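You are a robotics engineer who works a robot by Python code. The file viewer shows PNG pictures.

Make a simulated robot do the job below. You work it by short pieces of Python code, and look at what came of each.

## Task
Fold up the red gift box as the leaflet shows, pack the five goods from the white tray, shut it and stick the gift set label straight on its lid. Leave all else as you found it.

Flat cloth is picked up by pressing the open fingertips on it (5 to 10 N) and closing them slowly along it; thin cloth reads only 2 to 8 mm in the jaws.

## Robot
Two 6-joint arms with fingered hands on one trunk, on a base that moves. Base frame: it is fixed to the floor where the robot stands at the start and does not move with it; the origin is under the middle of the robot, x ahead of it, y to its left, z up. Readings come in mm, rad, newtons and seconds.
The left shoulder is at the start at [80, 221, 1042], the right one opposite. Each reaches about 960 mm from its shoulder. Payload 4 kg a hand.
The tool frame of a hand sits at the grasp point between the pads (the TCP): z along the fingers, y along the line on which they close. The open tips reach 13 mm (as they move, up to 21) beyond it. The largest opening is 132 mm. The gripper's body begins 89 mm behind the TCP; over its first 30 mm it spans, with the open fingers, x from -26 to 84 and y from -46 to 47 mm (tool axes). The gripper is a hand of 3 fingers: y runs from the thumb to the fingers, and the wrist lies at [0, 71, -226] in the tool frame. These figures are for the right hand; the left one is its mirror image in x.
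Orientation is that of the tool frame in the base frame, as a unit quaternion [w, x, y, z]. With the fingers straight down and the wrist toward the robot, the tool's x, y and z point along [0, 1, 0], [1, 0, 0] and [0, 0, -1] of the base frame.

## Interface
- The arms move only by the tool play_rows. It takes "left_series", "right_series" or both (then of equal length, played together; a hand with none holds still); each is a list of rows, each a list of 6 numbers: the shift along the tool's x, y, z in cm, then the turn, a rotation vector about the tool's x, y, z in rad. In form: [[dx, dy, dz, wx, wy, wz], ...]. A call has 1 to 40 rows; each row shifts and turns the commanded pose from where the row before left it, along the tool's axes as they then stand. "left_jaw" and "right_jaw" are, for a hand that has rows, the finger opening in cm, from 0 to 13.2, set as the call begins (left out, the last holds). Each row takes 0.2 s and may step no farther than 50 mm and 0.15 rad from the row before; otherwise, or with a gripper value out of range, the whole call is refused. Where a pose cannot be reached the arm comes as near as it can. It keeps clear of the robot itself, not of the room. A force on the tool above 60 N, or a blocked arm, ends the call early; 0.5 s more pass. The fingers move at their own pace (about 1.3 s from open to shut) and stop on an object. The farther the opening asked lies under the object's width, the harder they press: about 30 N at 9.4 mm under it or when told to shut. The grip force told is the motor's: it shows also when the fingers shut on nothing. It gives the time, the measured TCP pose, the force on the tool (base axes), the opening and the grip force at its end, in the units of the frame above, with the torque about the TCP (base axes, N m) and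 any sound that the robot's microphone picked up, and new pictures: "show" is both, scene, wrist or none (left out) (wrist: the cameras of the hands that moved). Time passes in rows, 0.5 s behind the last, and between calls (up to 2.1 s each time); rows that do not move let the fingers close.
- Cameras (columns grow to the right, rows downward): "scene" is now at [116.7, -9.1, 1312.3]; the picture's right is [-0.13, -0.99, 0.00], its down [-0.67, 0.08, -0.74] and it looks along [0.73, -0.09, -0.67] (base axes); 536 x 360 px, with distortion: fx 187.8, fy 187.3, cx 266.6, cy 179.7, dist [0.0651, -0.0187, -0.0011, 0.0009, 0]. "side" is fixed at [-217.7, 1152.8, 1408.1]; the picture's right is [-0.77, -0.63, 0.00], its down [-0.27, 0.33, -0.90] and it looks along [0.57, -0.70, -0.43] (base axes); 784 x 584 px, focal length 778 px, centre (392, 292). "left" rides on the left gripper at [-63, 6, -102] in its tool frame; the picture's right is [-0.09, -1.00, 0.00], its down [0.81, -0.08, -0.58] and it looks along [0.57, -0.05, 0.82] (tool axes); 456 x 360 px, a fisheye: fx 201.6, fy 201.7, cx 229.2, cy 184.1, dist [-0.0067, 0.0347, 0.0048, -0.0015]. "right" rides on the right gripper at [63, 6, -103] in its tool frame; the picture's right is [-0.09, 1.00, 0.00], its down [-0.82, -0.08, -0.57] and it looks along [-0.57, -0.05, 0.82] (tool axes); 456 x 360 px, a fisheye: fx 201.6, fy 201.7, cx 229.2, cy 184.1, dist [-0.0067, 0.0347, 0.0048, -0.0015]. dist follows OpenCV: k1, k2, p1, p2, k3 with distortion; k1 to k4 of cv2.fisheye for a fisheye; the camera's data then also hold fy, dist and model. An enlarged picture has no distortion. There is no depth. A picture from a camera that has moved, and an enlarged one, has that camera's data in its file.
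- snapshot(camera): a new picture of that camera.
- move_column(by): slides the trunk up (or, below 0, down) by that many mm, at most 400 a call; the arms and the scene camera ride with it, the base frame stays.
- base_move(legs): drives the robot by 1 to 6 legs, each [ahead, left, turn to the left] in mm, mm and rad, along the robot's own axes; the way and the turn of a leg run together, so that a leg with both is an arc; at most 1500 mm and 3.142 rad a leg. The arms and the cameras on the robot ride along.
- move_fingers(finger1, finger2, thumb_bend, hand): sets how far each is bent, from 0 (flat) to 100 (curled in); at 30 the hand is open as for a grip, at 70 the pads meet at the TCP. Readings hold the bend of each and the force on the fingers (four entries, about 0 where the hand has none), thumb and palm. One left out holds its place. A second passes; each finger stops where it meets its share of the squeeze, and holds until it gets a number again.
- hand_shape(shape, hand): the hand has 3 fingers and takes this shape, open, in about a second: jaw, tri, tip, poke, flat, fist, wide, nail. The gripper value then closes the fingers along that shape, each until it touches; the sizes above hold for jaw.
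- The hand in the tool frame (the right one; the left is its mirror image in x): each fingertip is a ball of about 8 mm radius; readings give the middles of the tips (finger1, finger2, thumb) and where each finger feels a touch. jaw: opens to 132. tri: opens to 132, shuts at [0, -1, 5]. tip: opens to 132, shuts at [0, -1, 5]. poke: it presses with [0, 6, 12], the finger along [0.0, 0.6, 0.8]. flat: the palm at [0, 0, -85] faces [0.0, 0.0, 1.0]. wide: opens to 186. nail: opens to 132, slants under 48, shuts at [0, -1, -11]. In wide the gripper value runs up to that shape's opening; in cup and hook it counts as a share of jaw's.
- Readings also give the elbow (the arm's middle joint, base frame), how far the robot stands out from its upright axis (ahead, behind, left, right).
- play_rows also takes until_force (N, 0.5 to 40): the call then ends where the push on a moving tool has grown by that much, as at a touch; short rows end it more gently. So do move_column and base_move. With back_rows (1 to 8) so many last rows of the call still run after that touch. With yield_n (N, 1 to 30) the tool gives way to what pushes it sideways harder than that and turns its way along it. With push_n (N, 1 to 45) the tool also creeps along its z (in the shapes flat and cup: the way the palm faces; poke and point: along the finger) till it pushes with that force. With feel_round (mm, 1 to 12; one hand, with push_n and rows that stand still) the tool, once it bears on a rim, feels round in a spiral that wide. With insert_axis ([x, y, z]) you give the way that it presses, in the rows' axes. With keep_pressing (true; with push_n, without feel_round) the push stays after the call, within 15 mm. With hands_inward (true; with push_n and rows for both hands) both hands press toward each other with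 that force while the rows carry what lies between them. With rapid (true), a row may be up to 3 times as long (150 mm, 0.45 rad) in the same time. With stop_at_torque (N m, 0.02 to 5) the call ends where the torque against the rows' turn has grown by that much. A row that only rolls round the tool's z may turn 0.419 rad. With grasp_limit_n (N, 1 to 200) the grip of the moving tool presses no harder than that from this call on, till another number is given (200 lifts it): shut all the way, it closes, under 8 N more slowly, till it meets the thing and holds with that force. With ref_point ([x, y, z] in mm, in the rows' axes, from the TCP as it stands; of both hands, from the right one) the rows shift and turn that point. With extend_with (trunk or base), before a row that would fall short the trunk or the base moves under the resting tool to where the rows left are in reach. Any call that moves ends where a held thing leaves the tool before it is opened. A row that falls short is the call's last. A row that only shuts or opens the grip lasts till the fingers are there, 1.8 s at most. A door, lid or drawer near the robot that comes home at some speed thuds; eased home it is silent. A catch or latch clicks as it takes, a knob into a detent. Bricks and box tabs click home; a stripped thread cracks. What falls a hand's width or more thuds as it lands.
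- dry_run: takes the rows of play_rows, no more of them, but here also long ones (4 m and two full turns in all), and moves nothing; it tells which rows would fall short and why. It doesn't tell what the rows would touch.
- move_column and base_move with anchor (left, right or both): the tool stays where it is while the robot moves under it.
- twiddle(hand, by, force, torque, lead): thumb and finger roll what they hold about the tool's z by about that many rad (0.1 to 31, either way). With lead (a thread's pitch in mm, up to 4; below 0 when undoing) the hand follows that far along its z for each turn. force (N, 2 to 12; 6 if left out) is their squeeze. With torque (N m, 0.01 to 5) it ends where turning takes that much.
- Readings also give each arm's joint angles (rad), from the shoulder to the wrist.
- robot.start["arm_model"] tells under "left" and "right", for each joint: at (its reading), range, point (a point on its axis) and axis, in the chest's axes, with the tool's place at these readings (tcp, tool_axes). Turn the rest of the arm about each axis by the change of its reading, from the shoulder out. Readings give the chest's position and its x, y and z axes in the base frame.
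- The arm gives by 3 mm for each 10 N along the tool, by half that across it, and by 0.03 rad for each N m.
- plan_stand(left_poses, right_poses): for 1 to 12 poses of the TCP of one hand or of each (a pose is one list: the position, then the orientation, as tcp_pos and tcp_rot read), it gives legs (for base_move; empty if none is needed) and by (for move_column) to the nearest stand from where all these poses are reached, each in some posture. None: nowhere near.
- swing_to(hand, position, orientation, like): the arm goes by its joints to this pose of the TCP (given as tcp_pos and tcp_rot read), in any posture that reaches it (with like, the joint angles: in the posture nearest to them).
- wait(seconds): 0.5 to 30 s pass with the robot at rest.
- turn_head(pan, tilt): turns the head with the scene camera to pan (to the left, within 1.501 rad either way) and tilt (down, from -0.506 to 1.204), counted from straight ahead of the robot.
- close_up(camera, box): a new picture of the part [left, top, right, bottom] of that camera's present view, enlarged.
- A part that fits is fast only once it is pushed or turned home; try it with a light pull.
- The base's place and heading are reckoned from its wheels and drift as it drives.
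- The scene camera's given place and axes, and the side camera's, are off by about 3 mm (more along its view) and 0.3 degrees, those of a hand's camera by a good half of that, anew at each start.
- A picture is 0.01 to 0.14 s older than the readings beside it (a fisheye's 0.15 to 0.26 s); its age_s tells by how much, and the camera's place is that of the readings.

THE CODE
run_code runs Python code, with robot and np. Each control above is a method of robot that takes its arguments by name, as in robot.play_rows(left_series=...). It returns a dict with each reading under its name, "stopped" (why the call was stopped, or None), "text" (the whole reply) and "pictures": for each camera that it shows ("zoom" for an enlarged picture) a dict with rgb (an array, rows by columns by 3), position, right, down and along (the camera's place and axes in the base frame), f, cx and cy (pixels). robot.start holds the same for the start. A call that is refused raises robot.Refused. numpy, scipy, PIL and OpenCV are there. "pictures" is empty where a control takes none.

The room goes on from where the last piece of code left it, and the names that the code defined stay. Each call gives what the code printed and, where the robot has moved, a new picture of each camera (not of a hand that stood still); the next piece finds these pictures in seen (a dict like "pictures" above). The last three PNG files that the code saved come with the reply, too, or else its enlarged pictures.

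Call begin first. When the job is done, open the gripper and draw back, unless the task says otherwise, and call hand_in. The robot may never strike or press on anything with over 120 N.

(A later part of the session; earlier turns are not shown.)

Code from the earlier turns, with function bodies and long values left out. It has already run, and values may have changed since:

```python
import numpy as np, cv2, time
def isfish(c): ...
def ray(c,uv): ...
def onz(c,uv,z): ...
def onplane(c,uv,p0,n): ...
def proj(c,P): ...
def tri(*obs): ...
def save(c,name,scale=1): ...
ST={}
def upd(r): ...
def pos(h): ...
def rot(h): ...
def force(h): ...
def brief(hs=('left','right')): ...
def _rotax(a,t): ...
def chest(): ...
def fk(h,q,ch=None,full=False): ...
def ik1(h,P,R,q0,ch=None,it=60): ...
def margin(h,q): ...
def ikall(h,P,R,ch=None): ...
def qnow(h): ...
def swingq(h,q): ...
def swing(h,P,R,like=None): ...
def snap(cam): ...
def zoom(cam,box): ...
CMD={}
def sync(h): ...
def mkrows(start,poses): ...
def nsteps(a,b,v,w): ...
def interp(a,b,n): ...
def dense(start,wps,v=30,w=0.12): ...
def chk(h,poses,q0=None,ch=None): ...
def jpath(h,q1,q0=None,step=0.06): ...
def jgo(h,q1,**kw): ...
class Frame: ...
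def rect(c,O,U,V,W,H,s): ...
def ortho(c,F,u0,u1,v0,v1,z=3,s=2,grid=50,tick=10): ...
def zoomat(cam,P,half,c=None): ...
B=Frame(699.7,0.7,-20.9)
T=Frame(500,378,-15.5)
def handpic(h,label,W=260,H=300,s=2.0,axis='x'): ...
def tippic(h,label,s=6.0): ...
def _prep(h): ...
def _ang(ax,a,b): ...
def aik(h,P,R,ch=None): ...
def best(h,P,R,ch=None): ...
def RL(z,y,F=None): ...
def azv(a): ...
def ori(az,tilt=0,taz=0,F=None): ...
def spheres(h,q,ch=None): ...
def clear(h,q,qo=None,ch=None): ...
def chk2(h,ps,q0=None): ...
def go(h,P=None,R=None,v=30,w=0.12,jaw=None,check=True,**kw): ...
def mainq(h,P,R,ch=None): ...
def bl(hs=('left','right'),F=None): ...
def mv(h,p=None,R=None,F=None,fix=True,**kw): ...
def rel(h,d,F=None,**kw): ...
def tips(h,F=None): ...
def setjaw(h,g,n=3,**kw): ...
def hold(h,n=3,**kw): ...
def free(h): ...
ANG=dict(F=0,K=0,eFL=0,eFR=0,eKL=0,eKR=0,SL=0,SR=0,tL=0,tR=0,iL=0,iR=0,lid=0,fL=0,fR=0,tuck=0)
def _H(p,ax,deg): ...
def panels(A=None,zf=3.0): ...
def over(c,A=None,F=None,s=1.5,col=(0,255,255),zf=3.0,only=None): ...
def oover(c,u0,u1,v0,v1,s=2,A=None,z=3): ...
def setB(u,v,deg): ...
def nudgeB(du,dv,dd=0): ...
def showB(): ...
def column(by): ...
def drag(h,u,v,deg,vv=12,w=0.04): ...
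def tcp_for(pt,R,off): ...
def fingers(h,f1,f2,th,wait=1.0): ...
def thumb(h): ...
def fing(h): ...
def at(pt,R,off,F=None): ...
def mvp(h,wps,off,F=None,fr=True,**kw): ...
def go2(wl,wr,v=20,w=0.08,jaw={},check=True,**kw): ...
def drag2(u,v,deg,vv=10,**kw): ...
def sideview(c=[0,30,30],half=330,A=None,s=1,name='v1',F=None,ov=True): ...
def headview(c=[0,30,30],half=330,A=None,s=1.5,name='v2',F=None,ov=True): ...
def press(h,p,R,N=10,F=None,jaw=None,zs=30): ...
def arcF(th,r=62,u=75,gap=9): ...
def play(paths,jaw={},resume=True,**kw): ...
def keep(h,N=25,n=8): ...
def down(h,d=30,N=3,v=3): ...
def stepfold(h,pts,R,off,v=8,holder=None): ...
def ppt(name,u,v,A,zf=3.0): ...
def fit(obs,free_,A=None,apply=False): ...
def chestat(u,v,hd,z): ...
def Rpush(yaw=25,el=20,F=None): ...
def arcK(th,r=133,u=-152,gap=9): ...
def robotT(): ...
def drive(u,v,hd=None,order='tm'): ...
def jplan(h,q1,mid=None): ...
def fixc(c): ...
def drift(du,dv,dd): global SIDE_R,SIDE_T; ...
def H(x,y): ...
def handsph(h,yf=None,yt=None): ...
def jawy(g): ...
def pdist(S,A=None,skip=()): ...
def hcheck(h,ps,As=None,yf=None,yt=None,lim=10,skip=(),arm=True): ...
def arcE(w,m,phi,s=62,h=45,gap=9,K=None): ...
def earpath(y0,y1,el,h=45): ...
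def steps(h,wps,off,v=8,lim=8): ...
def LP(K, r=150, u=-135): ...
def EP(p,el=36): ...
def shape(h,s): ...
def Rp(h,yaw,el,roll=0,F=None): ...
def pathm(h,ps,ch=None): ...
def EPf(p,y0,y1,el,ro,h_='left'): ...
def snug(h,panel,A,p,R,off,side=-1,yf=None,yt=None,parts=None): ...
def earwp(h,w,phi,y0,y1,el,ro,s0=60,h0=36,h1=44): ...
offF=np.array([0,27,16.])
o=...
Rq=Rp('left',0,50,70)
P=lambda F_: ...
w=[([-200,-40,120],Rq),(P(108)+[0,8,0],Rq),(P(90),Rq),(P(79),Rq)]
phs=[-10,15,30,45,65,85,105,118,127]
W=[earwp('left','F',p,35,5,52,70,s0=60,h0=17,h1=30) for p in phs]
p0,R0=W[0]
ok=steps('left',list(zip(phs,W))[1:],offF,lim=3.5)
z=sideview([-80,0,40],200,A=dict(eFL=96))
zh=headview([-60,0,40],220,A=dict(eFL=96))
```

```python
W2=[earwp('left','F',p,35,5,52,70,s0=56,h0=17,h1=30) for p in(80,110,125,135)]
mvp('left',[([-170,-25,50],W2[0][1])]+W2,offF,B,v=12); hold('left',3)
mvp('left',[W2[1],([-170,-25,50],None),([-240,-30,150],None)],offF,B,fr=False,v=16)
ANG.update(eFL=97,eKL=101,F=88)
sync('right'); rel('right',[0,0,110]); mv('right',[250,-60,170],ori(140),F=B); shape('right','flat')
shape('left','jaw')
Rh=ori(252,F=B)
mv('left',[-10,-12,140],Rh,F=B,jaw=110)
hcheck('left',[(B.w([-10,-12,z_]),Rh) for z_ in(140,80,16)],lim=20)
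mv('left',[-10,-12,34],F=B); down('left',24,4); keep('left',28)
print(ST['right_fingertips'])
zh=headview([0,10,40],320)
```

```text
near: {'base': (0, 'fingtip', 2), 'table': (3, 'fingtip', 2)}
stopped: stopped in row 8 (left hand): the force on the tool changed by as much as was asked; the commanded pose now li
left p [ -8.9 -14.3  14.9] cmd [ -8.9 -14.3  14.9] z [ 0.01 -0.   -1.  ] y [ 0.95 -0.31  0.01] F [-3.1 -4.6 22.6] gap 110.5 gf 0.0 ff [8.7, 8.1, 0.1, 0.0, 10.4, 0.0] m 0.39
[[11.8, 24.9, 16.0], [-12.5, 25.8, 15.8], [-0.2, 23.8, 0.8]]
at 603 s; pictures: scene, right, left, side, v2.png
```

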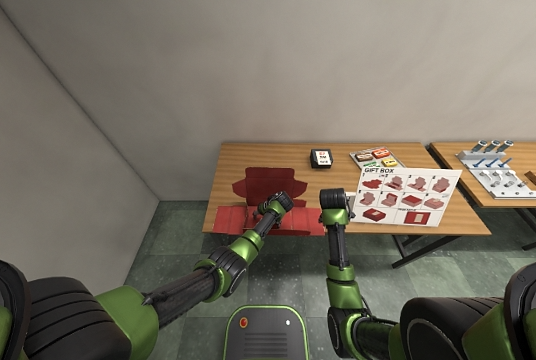

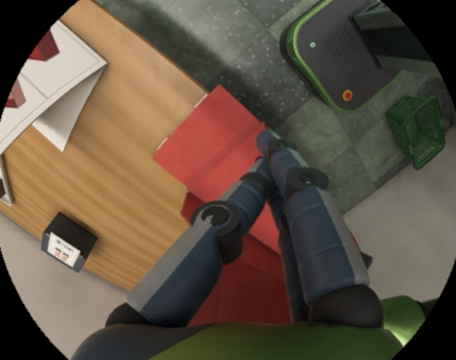

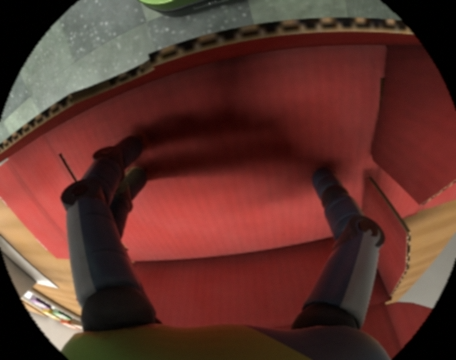

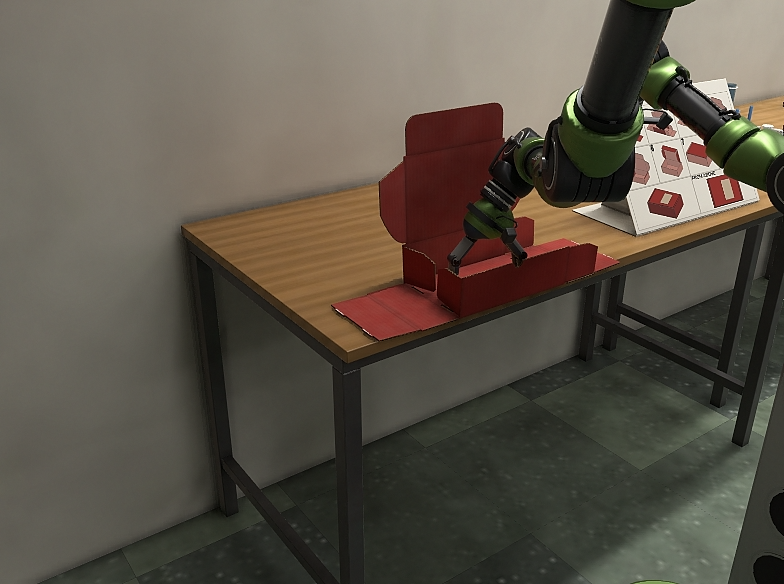

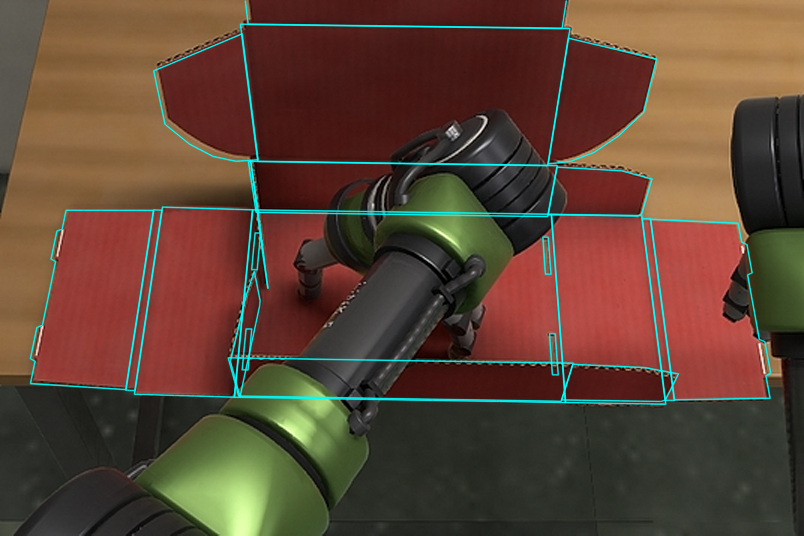

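```python
sync('left'); rel('left',[0,0,14]); mv('left',[-26,-12,30],F=B,jaw=96); down('left',20,4); keep('left',28)
offF=np.array([0,25.5,16.])
phs=[-10,15,30,45,65,85,105,120,133]
W=[earwp('right','F',p,35,8,52,70,s0=60,h0=17,h1=30) for p in phs]; p0,R0=W[0]; print(np.array([p for p,_ in W]).round())
hcheck('right',[at(*w_,offF,B) for w_ in W],[dict(eFR=p) for p in phs],lim=12,arm=False)
w=[([240,-140,140],R0),(p0+[0,-10,60],R0),(p0,R0)]
print(mvp('right',w+W,offF,B,dry=True))
mvp('right',w,offF,B,v=22)
ok=steps('right',list(zip(phs,W))[1:],offF,lim=3.5)
if ok: mvp('right',[W[6],([170,-25,50],None),([250,-20,130],None)],offF,B,fr=False,v=14)
zh=headview([60,0,40],240,A=dict(eFR=96))
```

```text
stopped: stopped in row 6 (left hand): the force on the tool changed by as much as was asked; the commanded pose now li
left p [-24.5 -13.1  16.7] cmd [-24.5 -13.1  16.7] z [ 0.01 -0.   -1.  ] y [ 0.95 -0.31  0.01] F [-2.8 -5.1 23. ] gap 95.5 gf 0.0 ff [8.8, 9.0, 0.0, 0.1, 10.7, 0.1] m 0.4
[[ 178. -114.   17.]
 [ 186.  -87.   19.]
 [ 184.  -69.   23.]
 [ 178.  -53.   27.]
 [ 162.  -35.   32.]
 [ 140.  -24.   34.]
 [ 120.  -22.   34.]
 [ 106.  -23.   34.]
 [  95.  -27.   33.]]
  near: {'eFR': (0, 'fingtip', 0), 'SR': (11, 'fingtip', 2)}
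{'e': 0.0, 'm': 0.32, 'jump': 0.07, 'arm': 55, 'room': 77, 'q': array([-0.01,  0.1 ,  0.  ,  1.48, -0.04, -1.36, -1.68])}
15 F [-0.2 -1.  -0.5] [0.0, 0.0, 0.1, 0.0, 0.0, 0.0] at [186.4 -86.7  17.5] | other [-3.1 -6.3 27.3]
30 F [ 0.3 -0.9 -0.1] [0.0, 0.1, 0.0, 0.1, 0.0, 0.1] at [183.7 -68.9  23. ] | other [-2.3 -5.9 27.1]
45 F [ 0.3 -1.  -0.3] [0.0, 0.1, 0.0, 0.1, 0.1, 0.0] at [177.3 -52.6  25.4] | other [-2.1 -5.9 26.7]
65 F [ 0.4 -0.4 -0.2] [0.0, 0.0, 0.0, 0.0, 0.0, 0.1] at [160.6 -34.4  29.5] | other [-3.1 -6.3 26.9]
85 F [ 0.5 -0.2 -0.2] [0.1, 0.1, 0.0, 0.1, 0.1, 0.0] at [139.3 -22.8  30.9] | other [-2.  -6.7 27. ]
105 F [ 1.1 -0.2  0.5] [0.0, 0.1, 0.0, 0.0, 0.0, 0.0] at [120.  -22.5  33.4] | other [-2.8 -6.3 26.7]
120 F [1.2 0.4 0.2] [0.1, 0.0, 0.0, 0.0, 0.0, 0.1] at [107.3 -23.5  32.8] | other [-1.6 -6.7 27.4]
133 F [ 1.7  0.5 -0.1] [0.1, 0.1, 0.0, 0.0, 0.1, 0.0] at [ 95.8 -26.   33.9] | other [-2.2 -5.6 28.3]
at 631 s; pictures: scene, right, left, side, v2.png
```

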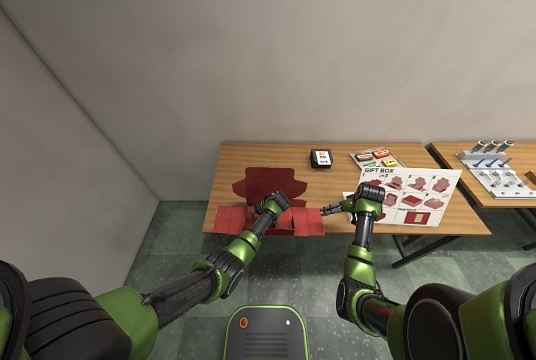

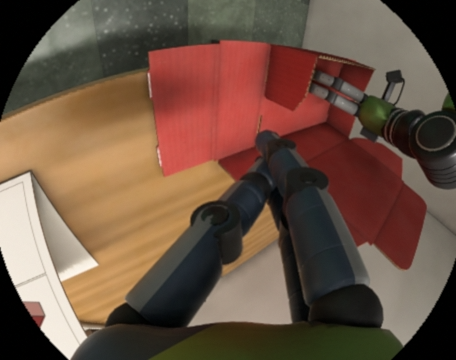

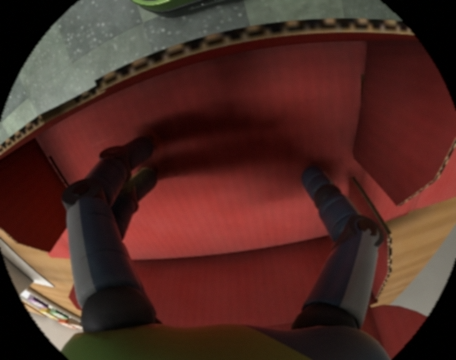

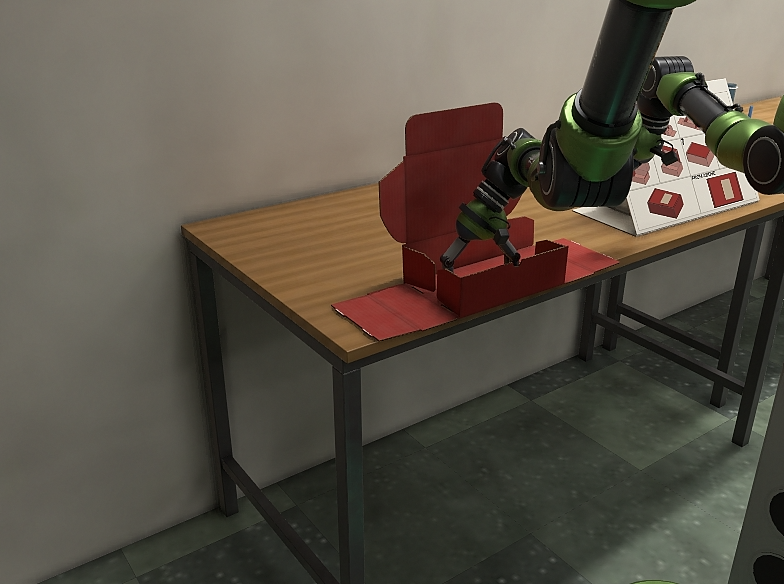

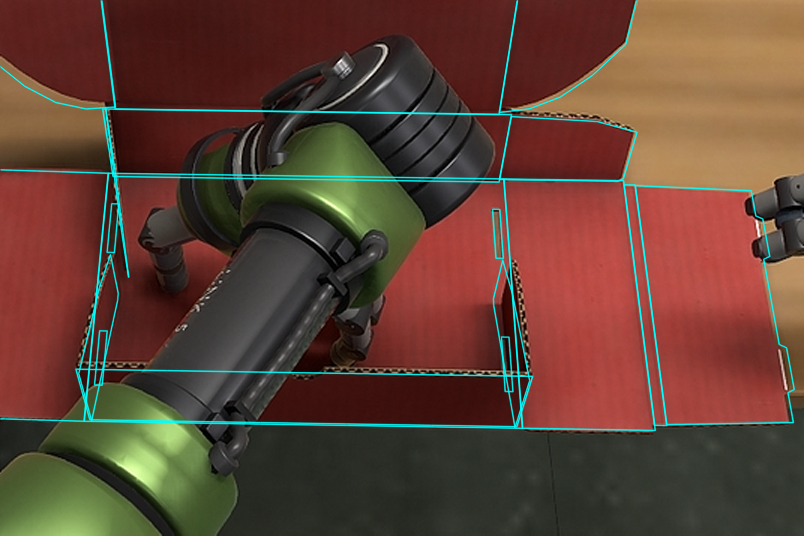

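```python
W2=[earwp('right','F',p,35,8,52,70,s0=56,h0=17,h1=30) for p in(80,110,128,140)]
mvp('right',[([170,-25,50],W2[0][1])]+W2,offF,B,v=12); hold('right',3)
mvp('right',[W2[1],([170,-20,50],None),([215,10,60],None)],offF,B,fr=False,v=16)
ANG.update(eFR=96)
phs=[-10,15,30,45,65,85,105,122,136]
for y0,y1,el,ro in[(8,30,45,60),(15,25,48,65)]:
    W=[earwp('right','K',p,y0,y1,el,ro,s0=60,h0=17,h1=30) for p in phs]; p0,R0=W[0]; print(np.array([p for p,_ in W]).round()[[0,3,-1]])
    hcheck('right',[at(*w_,offF,B) for w_ in W],[dict(eKR=p) for p in phs],lim=12,arm=False)
    w=[([235,40,50],R0),([230,112,35],R0),(p0,R0)]
    print(mvp('right',w+W,offF,B,dry=True))
```

```text
[[176. 128.  17.]
 [178.  53.  27.]
 [ 92.  29.  33.]]
  near: {'eFR': (-4, 'fing1', 7), 'eKR': (0, 'fingtip', 8), 'SR': (5, 'fingtip', 1), 'tR': (10, 'fingtip', 1), 'table': (6, 'fingtip', 0)}
{'e': 0.0, 'm': 0.4, 'jump': 0.26, 'arm': 52, 'room': -6, 'q': array([-0.02,  0.08,  0.  ,  1.45, -0.06, -1.18, -1.37])}
[[175. 132.  17.]
 [179.  53.  27.]
 [ 92.  29.  33.]]
  near: {'eFR': (-2, 'fing1', 7), 'eKR': (0, 'fing1', 0), 'SR': (6, 'fingtip', 1), 'tR': (12, 'fingtip', 1), 'table': (7, 'fingtip', 0)}
{'e': 0.0, 'm': 0.6, 'jump': 0.18, 'arm': 49, 'room': 12, 'q': array([-0.02,  0.13,  0.  ,  1.41, -0.06, -1.26, -1.41])}
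at 638 s; pictures: scene, right, side
```

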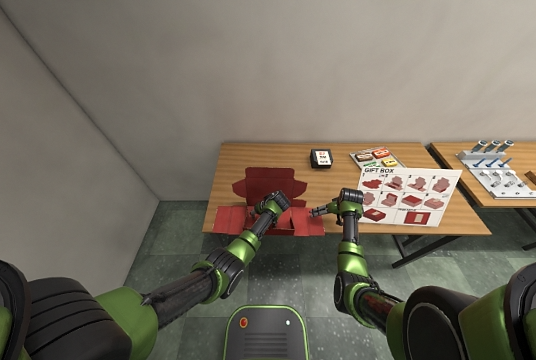

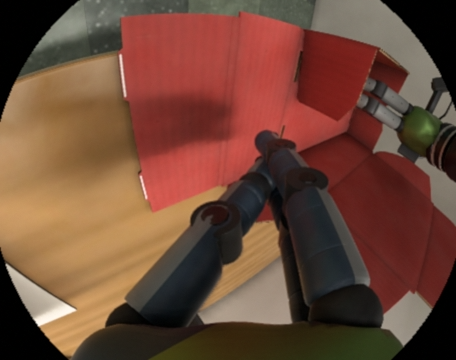

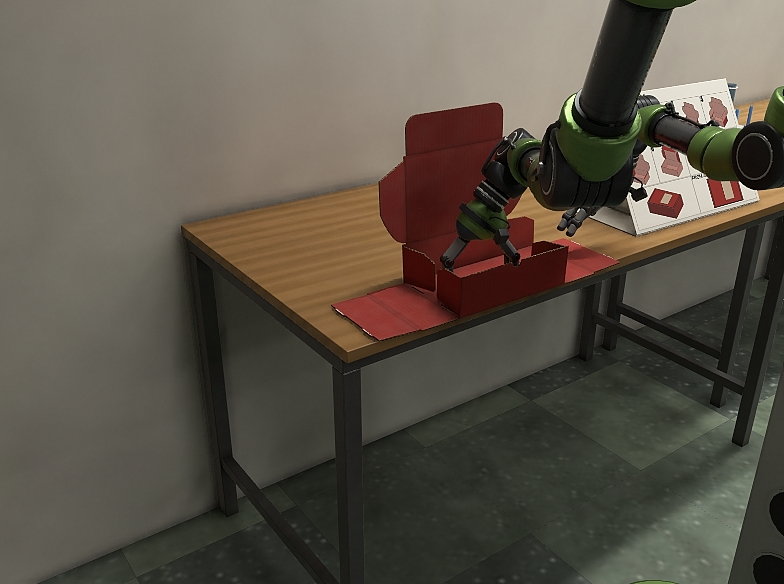

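```python
W=[earwp('right','K',p,17,14,50,65,s0=56,h0=17,h1=30) for p in phs]; p0,R0=W[0]; print(np.array([p for p,_ in W]).round())
hcheck('right',[at(*w_,offF,B) for w_ in W],[dict(eKR=p) for p in phs],lim=12,arm=False)
w=[([220,40,45],R0),([220,135,30],R0),(p0,R0)]
ps=[(p-R@offF,R) for p,R in dense((B.w(w[0][0]),R0),[(B.w(p),R) for p,R in w],10)]; hcheck('right',ps,lim=12,arm=False)
c=mvp('right',w+W,offF,B,dry=True); print(c)
if c['room']>15:
    mvp('right',w,offF,B,v=16)
    ok=steps('right',list(zip(phs,W))[1:],offF,lim=3.5)
    if ok: mvp('right',[W[6],([170,15,50],None),([215,0,130],Rp('right',25,60,50))],offF,B,fr=False,v=14)
zh=headview([60,0,40],240,A=dict(eKR=96))
```

```text
[[171. 132.  17.]
 [184.  95.  19.]
 [182.  73.  23.]
 [175.  56.  27.]
 [160.  38.  32.]
 [139.  28.  33.]
 [122.  25.  33.]
 [108.  26.  33.]
 [ 96.  30.  33.]]
  near: {'eFR': (5, 'fing1', 7), 'eKR': (0, 'fing1', 0), 'SR': (6, 'fingtip', 1), 'table': (7, 'fingtip', 0)}
  near: {'eKR': (8, 'fingtip', 3), 'table': (7, 'fingtip', 16)}
{'e': 0.0, 'm': 0.66, 'jump': 0.2, 'arm': 59, 'room': 31, 'q': array([-0.  ,  0.21,  0.  ,  1.32, -0.03, -1.26, -1.64])}
15 F [-0.2  0.7 -0.2] [0.1, 0.1, 0.1, 0.0, 0.0, 0.0] at [183.9  95.3  19.1] | other [-3.2 -7.5 28.6]
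30 F [ 0.3  1.2 -0. ] [0.0, 0.0, 0.0, 0.1, 0.0, 0.0] at [179.7  73.5  23.5] | other [-2.  -7.  28.3]
45 F [ 0.3  1.  -0.3] [0.0, 0.0, 0.0, 0.0, 0.1, 0.1] at [173.   56.9  25.8] | other [-2.3 -6.8 28.1]
65 F [0.1 0.5 0.2] [0.0, 0.0, 0.0, 0.0, 0.1, 0.0] at [159.3  36.7  31.1] | other [-2.1 -5.8 27.5]
85 F [ 0.6  0.6 -0.5] [0.1, 0.1, 0.0, 0.0, 0.1, 0.1] at [138.5  26.3  32.8] | other [-2.3 -6.2 28.6]
105 F [ 0.8 -0.2 -0.1] [0.1, 0.0, 0.0, 0.1, 0.1, 0.0] at [121.7  23.9  33.3] | other [-3.3 -5.7 26.4]
122 F [ 1.3 -0.2 -0.4] [0.1, 0.1, 0.0, 0.0, 0.0, 0.0] at [108.2  24.8  33. ] | other [-2.8 -5.9 27.2]
136 F [ 1.2 -0.6  0.4] [0.0, 0.0, 0.0, 0.0, 0.1, 0.1] at [94.7 28.7 33.5] | other [-2.6 -5.6 27.7]
at 660 s; pictures: scene, right, side, v2.png
```

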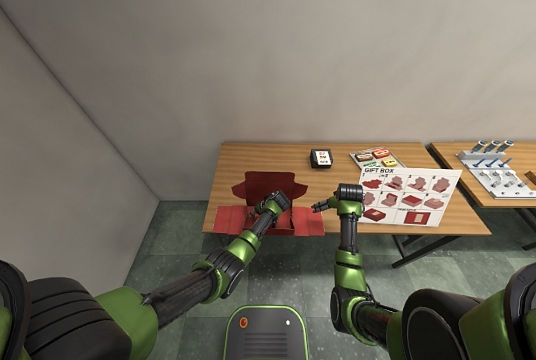

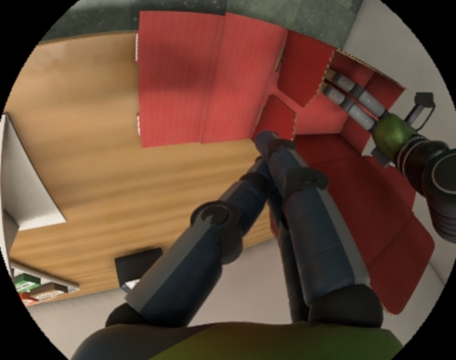

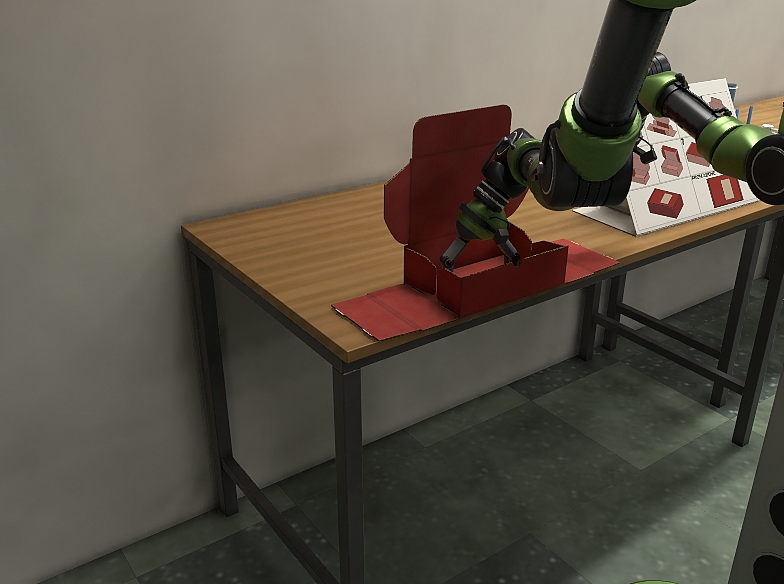

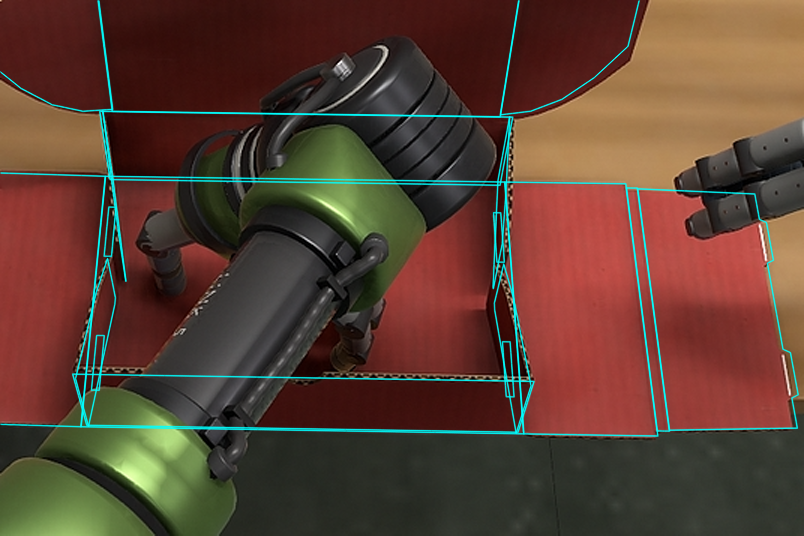

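```python
ANG.update(eKR=94,eFR=96,K=91.5,lid=-1,F=90)
sync('left'); rel('left',[0,0,110])
Rh=ori(270,20,0,B)
pe=ppt('eKL',-123-48,82+42,{},1.5); print(pe)
print(chk2('left',dense(CMD['left'],[(B.w(pe+[0,-30,80]),Rh),(B.w(pe),Rh)])))
mv('left',pe+[0,-30,85],Rh,F=B,jaw=40)
hcheck('left',[(B.w(pe+[0,-0.36*d,d]),Rh) for d in(80,40,20,0)],lim=15)
cl=snap('left'); save(over(cl,s=2),'v0'); z=sideview([-80,20,60],200)
```

```text
[-113.841   33.799   42.252]
{'e': 0.0, 'm': 0.16, 'jump': 0.12, 'arm': 156, 'room': 107, 'q': array([-0.41,  0.24,  0.  ,  1.31, -0.77, -1.56, -1.04])}
  near: {'eKL': (13, 'fingtip', 2)}
at 663 s; pictures: scene, left, side, v0.png, v1.png
```

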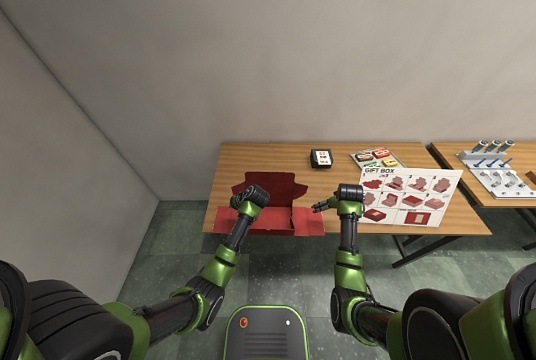

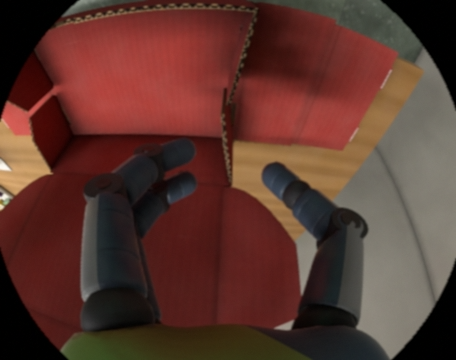

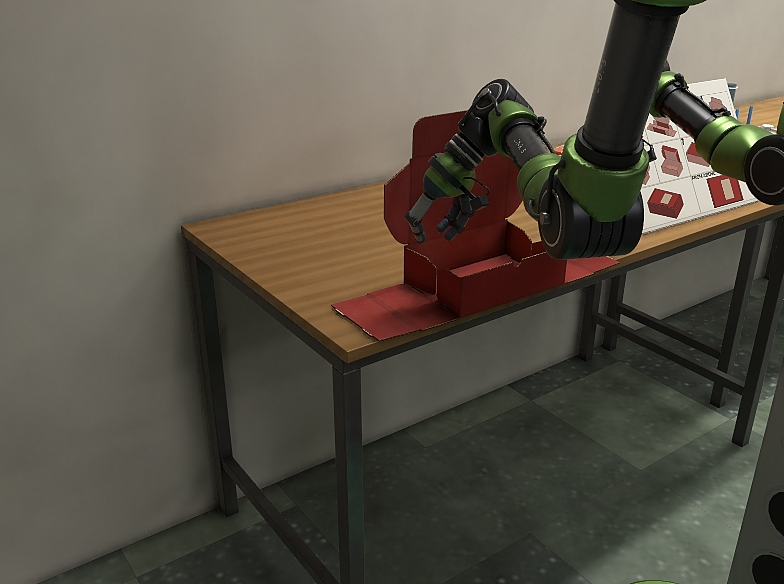

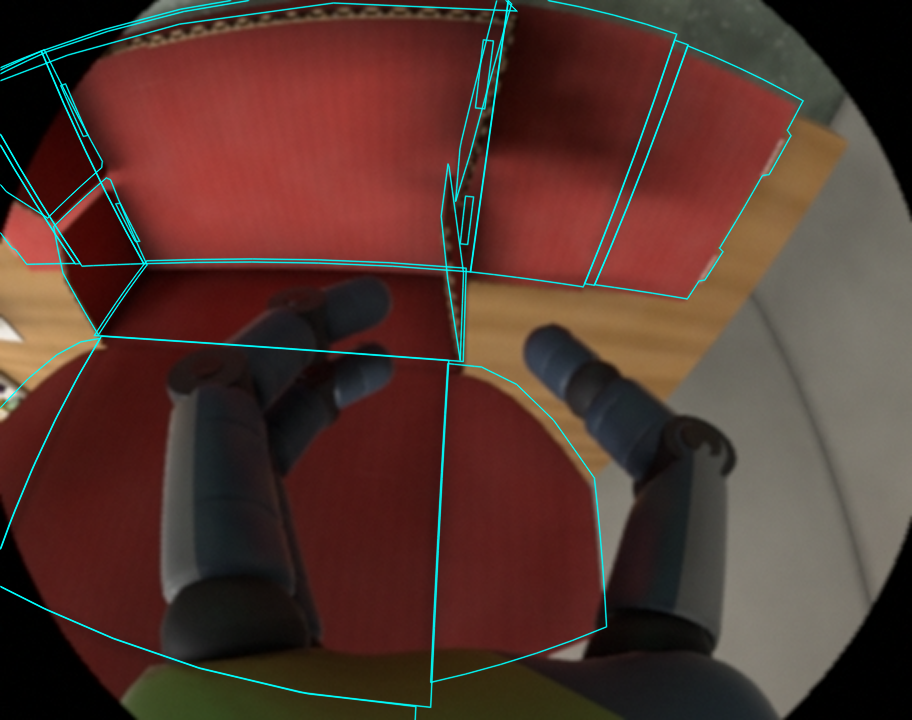

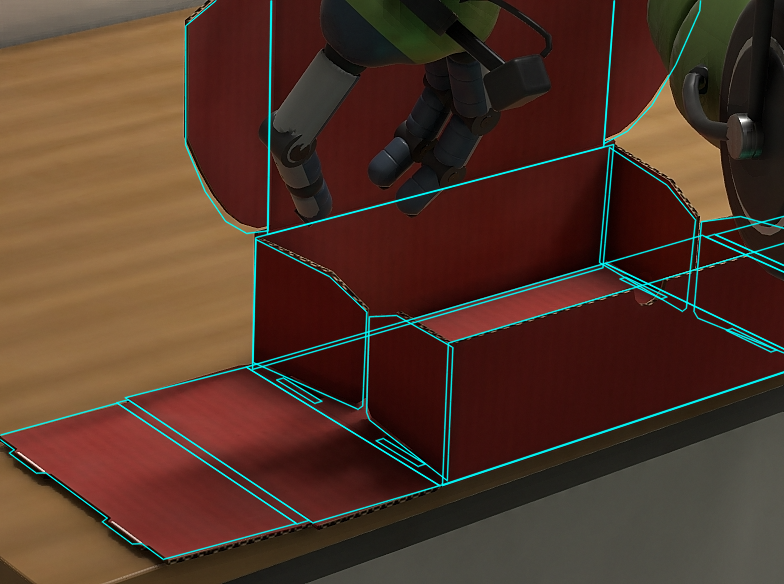

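```python
mv('left',[-119,33,44],F=B,v=15); setjaw('left',0,n=5,grasp_limit_n=30); bl('left',B)
rel('left',[0,0,-4],v=2); hold('left'); bl('left',B)
def lidwp(h,a,u,r,R,side=1):
    A=dict(lid=a); p=ppt('lid',u,158+r,A,1.5+side*12); return (snug(h,'lid',A,p,R,offF,side=side),R)
las=[5,-15,-30,-45,-60]
for yaw,e0,e1,ro in[(65,20,40,40),(70,25,40,70),(60,25,35,20)]:
    W=[lidwp('right',a,70,125,Rp('right',yaw,e0+(e1-e0)*max(0,-a)/60,ro)) for a in las]
    ps=[at(*w_,offF,B) for w_ in W]; print(yaw,e0,e1,ro,pathm('right',ps)[0],np.array([p for p,_ in W]).round()[[0,-1]].tolist())
    hcheck('right',ps,[dict(lid=a) for a in las],lim=12,arm=False)
    print(mvp('right',[([130,-10,200],W[0][1])]+W,offF,B,dry=True))
```

```text
left p [-119.5   29.7   45.2] cmd [-119.   33.   44.] z [ 0.    0.34 -0.94] y [ 1. -0.  0.] F [-0.1  0.   0.2] gap 0.1 gf 29.9 ff [14.9, 13.1, 0.0, 0.0, 28.1, 0.1] m 0.44
left p [-118.4   29.9   43.2] cmd [-119.   33.   40.] z [ 0.    0.34 -0.94] y [ 1.   -0.01  0.  ] F [-0.3 -0.8  3.4] gap 0.1 gf 29.7 ff [15.1, 14.1, 0.0, 0.0, 29.4, 0.0] m 0.45
65 20 40 40 0.63 [[70.0, 50.0, 200.0], [70.0, 181.0, 152.0]]
  near: {'lid': (0, 'fingtip', 2)}
{'e': 0.0, 'm': 0.46, 'jump': 0.17, 'arm': 75, 'room': 106, 'q': array([-0.21,  0.32,  0.  ,  1.42, -0.45, -1.3 , -0.83])}
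70 25 40 70 0.46 [[70.0, 50.0, 200.0], [70.0, 182.0, 151.0]]
  near: {'lid': (0, 'fingtip', 2)}
{'e': 0.0, 'm': 0.42, 'jump': 0.14, 'arm': 38, 'room': 103, 'q': array([-0.2 ,  0.36,  0.  ,  1.4 , -0.19, -1.52, -0.39])}
60 25 35 20 0.62 [[70.0, 50.0, 200.0], [70.0, 180.0, 154.0]]
  near: {'lid': (0, 'fingtip', 3)}
{'e': 0.0, 'm': 0.46, 'jump': 0.16, 'arm': 78, 'room': 110, 'q': array([-0.18,  0.25,  0.  ,  1.45, -0.53, -0.95, -1.08])}
at 669 s; pictures: scene, left, side
```

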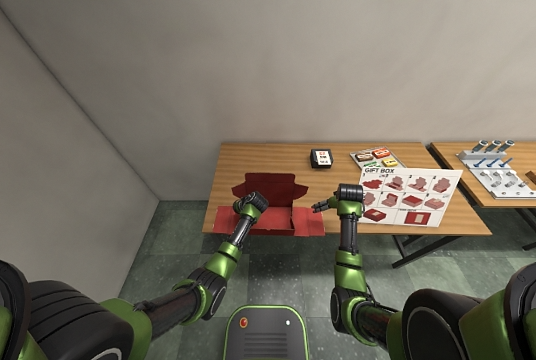

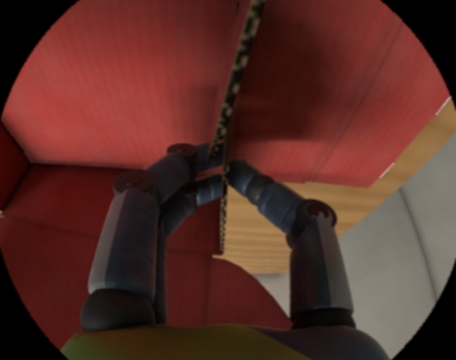

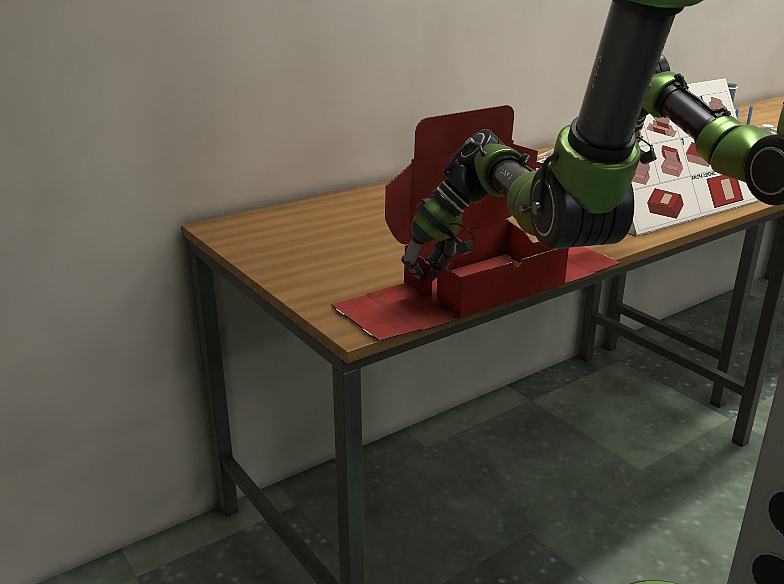

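```python
rel('left',[0,0,-4],v=2); hold('left'); bl('left',B)
las=[6,-12,-25,-38,-50,-62]
W=[lidwp('right',a,30,130,Rp('right',48+14*max(0,-a)/60,22+14*max(0,-a)/60,25)) for a in las]
w=[([130,-10,200],W[0][1]),W[0]]; print(mvp('right',w+W,offF,B,dry=True))
mvp('right',w,offF,B,v=22)
ok=steps('right',list(zip(las,W))[1:],offF,lim=4)
z0=sideview([-30,90,110],260,A=dict(lid=-60),name='v0')
mvp('right',[W[3],W[1],W[0]],offF,B,fr=False,v=14)
z=sideview([-30,90,110],260,A=dict(lid=-30))
```

```text
left p [-118.8   29.4   42.5] cmd [-119.   33.   36.] z [ 0.01  0.34 -0.94] y [ 1.   -0.01  0.  ] F [-0.2 -3.1 12.2] gap 0.5 gf 30.8 ff [16.4, 15.5, 0.0, 0.0, 32.5, 0.0] m 0.45
{'e': 0.0, 'm': 0.52, 'jump': 0.12, 'arm': 39, 'room': 107, 'q': array([-0.27,  0.31,  0.  ,  1.37, -0.58, -1.08, -0.9 ])}
-12 F [-0.4 -1.4 -0.2] [0.0, 0.0, 0.0, 0.1, 0.0, 0.0] at [ 30.4  89.6 208.7] | other [ 0.9 -0.5 11. ]
-25 F [-0.4 -2.3 -0. ] [0.0, 0.1, 0.0, 0.0, 0.1, 0.0] at [ 29.3 120.6 202.4] | other [ 0.8  0.2 11.4]
-38 F [-0.6 -1.6  1.6] [0.0, 0.0, 0.0, 0.1, 0.0, 0.0] at [ 29.9 148.7 187.2] | other [ 0.3  0.3 11.8]
-50 F [-1.  -1.8  1.5] [0.0, 0.0, 0.0, 0.0, 0.0, 0.0] at [ 29.6 168.8 170.2] | other [ 0.5  1.4 11.4]
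-62 F [-0.4 -1.2  1.8] [0.0, 0.1, 0.1, 0.0, 0.0, 0.0] at [ 29.2 187.9 150.8] | other [-0.   0.5 11. ]
at 687 s; pictures: scene, right, side, v0.png, v1.png
```

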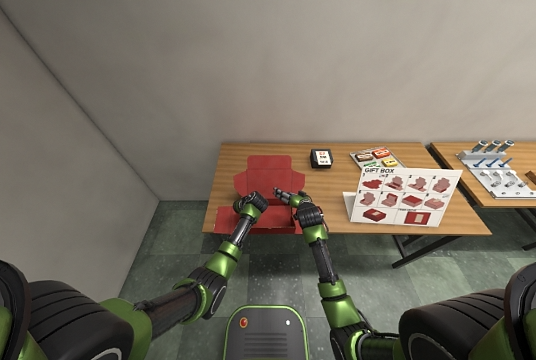

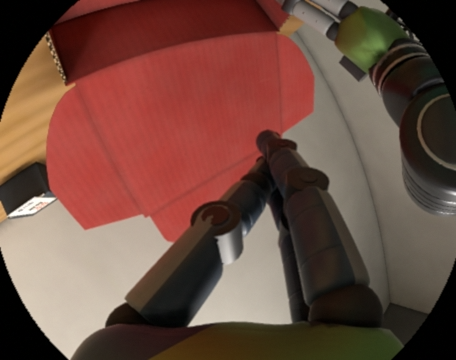

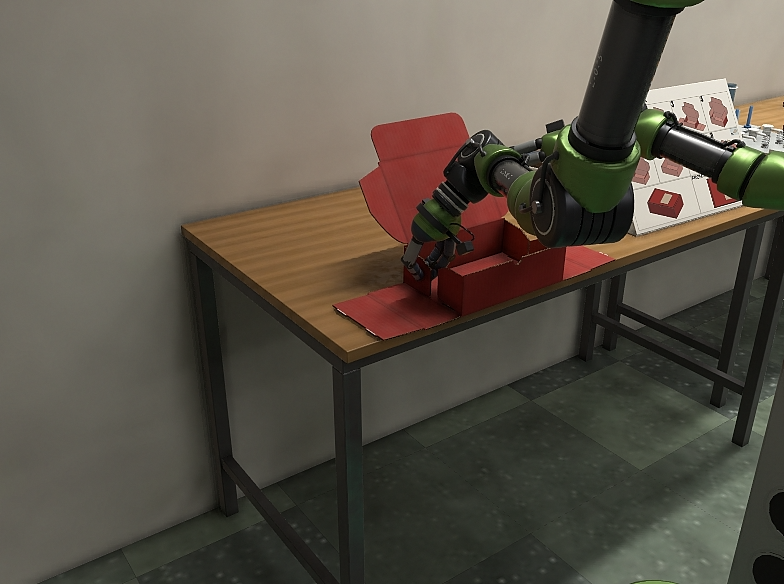

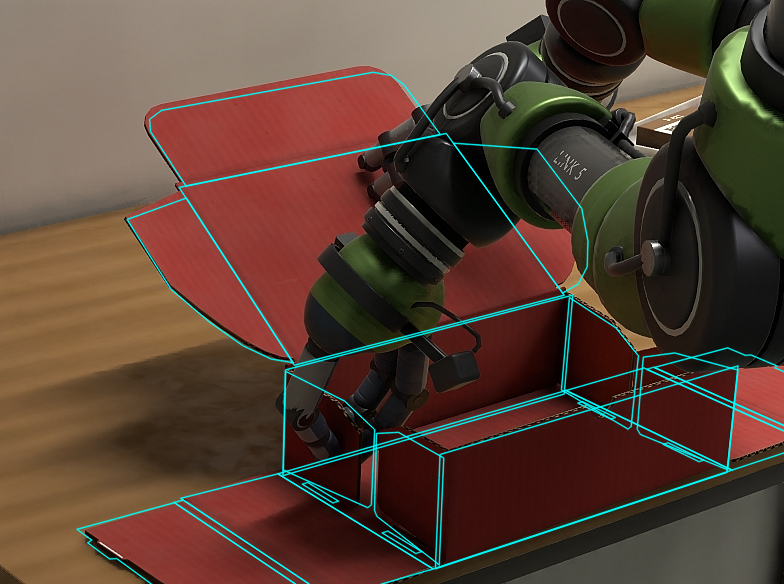

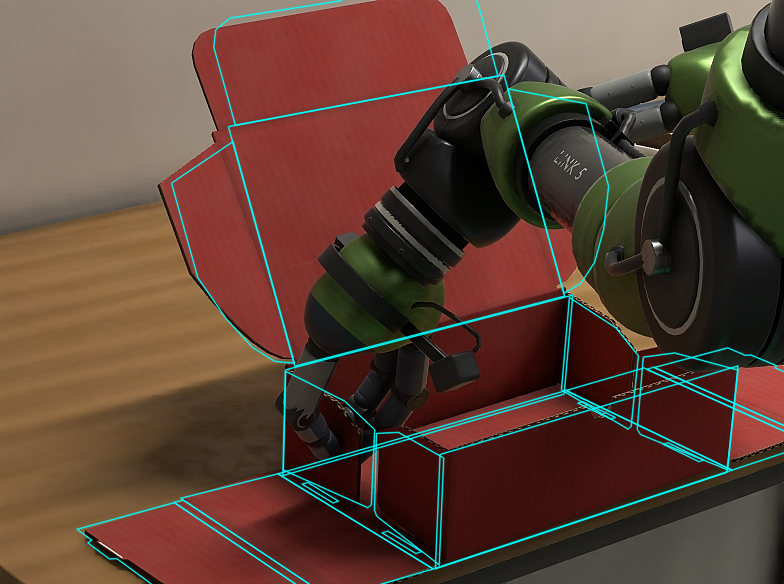

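```python
mvp('right',[([200,-80,200],Rp('right',40,50,30))],offF,B)
rel('left',[0,0,6],v=3); setjaw('left',40,n=4); rel('left',[0,-30,90]); mv('left',[-260,-130,200],ori(225),F=B)
ANG.update(lid=-37,eKL=95)
z=sideview([-30,40,70],280); zh=headview([0,40,40],340)
```

```text
at 696 s; pictures: scene, right, left, side, v1.png, v2.png
```

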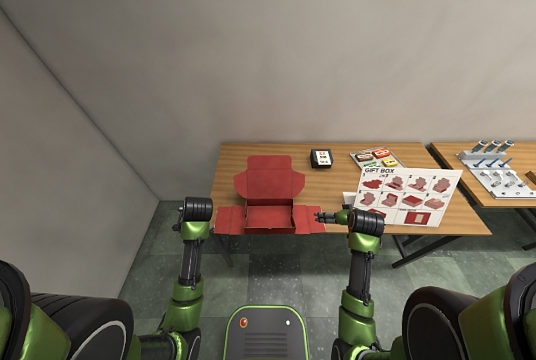

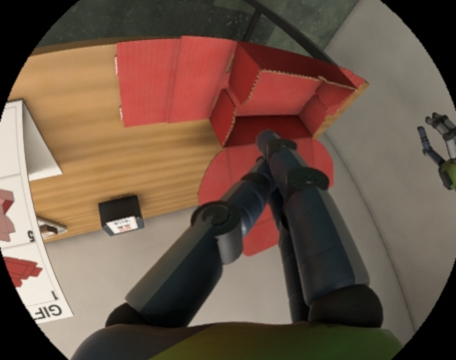

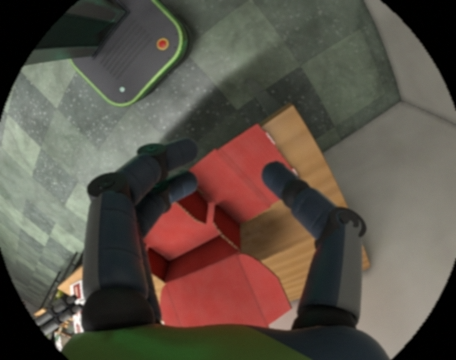

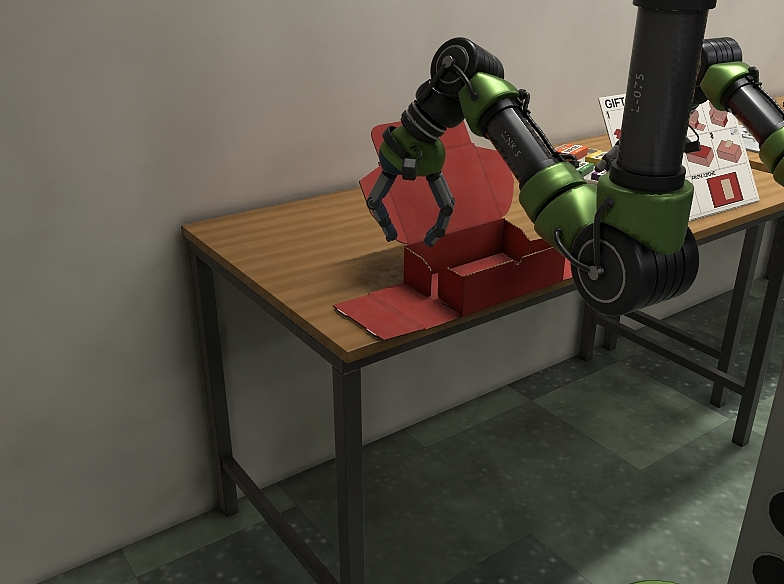

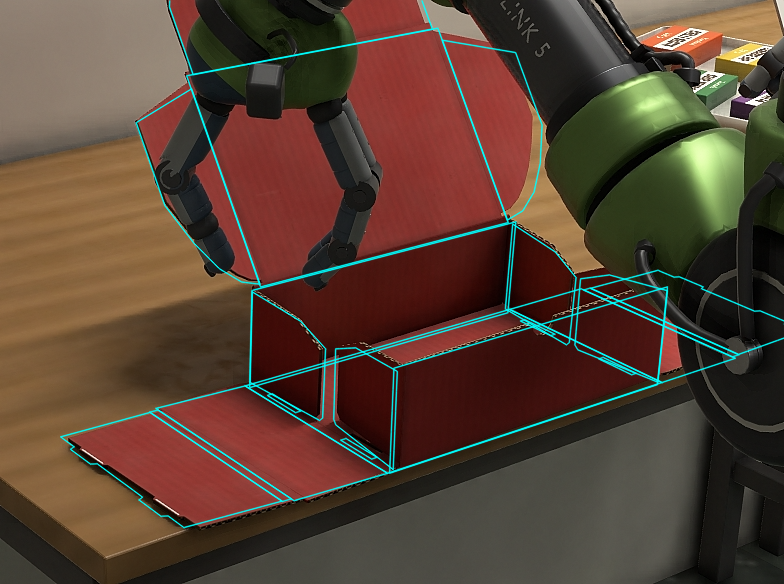

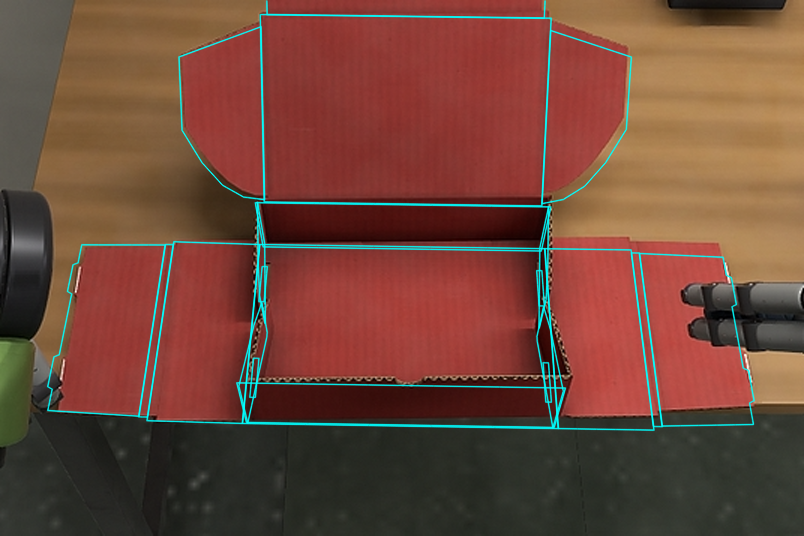

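```python
o=[(z,(68,438),'iL',(-282,76)),(z,(192,521),'iL',(-282,-76)),(z,(252,386),'base',(-123,82)),(z,(393,369),'F',(-123,-158,1.5)),(z,(320,349),'eKL',(-201,141,1.5)),(z,(336,348),'eFL',(-201,-141,1.5)),(z,(135,122),'fL',(-181,287,1.5)),
 (zh,H(88,247),'iL',(-282,76)),(zh,H(58,411),'iL',(-282,-76)),(zh,H(718,243),'iR',(282,76)),(zh,H(747,408),'iR',(282,-76)),(zh,H(179,57),'fL',(-181,287,1.5)),(zh,H(627,48),'fR',(181,287,1.5)),(zh,H(570,376),'F',(123,-158,1.5)),(zh,H(246,380),'F',(-123,-158,1.5))]
fit(o,['du','dv','dd','lid','eFL','eKL','F'],apply=True); showB()
print('table edge',T.l(onz(zh,H(790,404),800)),T.l(onz(fixc(z),(105,557),800)),T.l(onz(fixc(z),(640,383),800)))
column(65)
mv('left',[-38,-83,130],ori(182,F=B),F=B,jaw=45); mv('left',[-38,-82,54],F=B)
setjaw('left',0,n=5,grasp_limit_n=22); rel('left',[0,0,1])
u_,v_,_=T.l(B.O); drag('left',322,30,0,vv=6); hold('left'); bl('left',B); rel('left',[0,0,-1])
setjaw('left',45,n=4); rel('left',[0,0,80])
zh=headview([0,40,40],340)
```

```text
{'du': 3.3, 'dv': 5.7, 'dd': 1.5, 'lid': -35.8, 'eFL': 98.5, 'eKL': 91.5, 'F': 91.5} res mm [-3.3 -0.8  0.1  3.  -3.3 -2.3  2.7 -3.1 -0.2 -0.6 -0.  -0.2 -0.  -0.1 -5.1 -0.8 -3.7  1.   3.3  0.6  8.3  0.2 -1.2 -0.5  1.4 -0.9  0.9 -0.2 -1.6 -1. ]
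B in T [333.4  64.4   0. ] 0.4
table edge [644.784  -4.709   0.   ] [-5.153 -2.966  0.   ] [445.505 -13.484   0.   ]
left p [-39.2 -80.2  56.6] cmd [-38. -82.  55.] z [ 0.  0. -1.] y [ 0.03 -1.   -0.  ] F [ 0.2  0.2 -0.2] gap 2.9 gf 21.4 ff [8.4, 11.0, 0.1, 0.0, 19.5, 0.0] m 0.63
at 710 s; pictures: scene, right, left, side, v2.png
```

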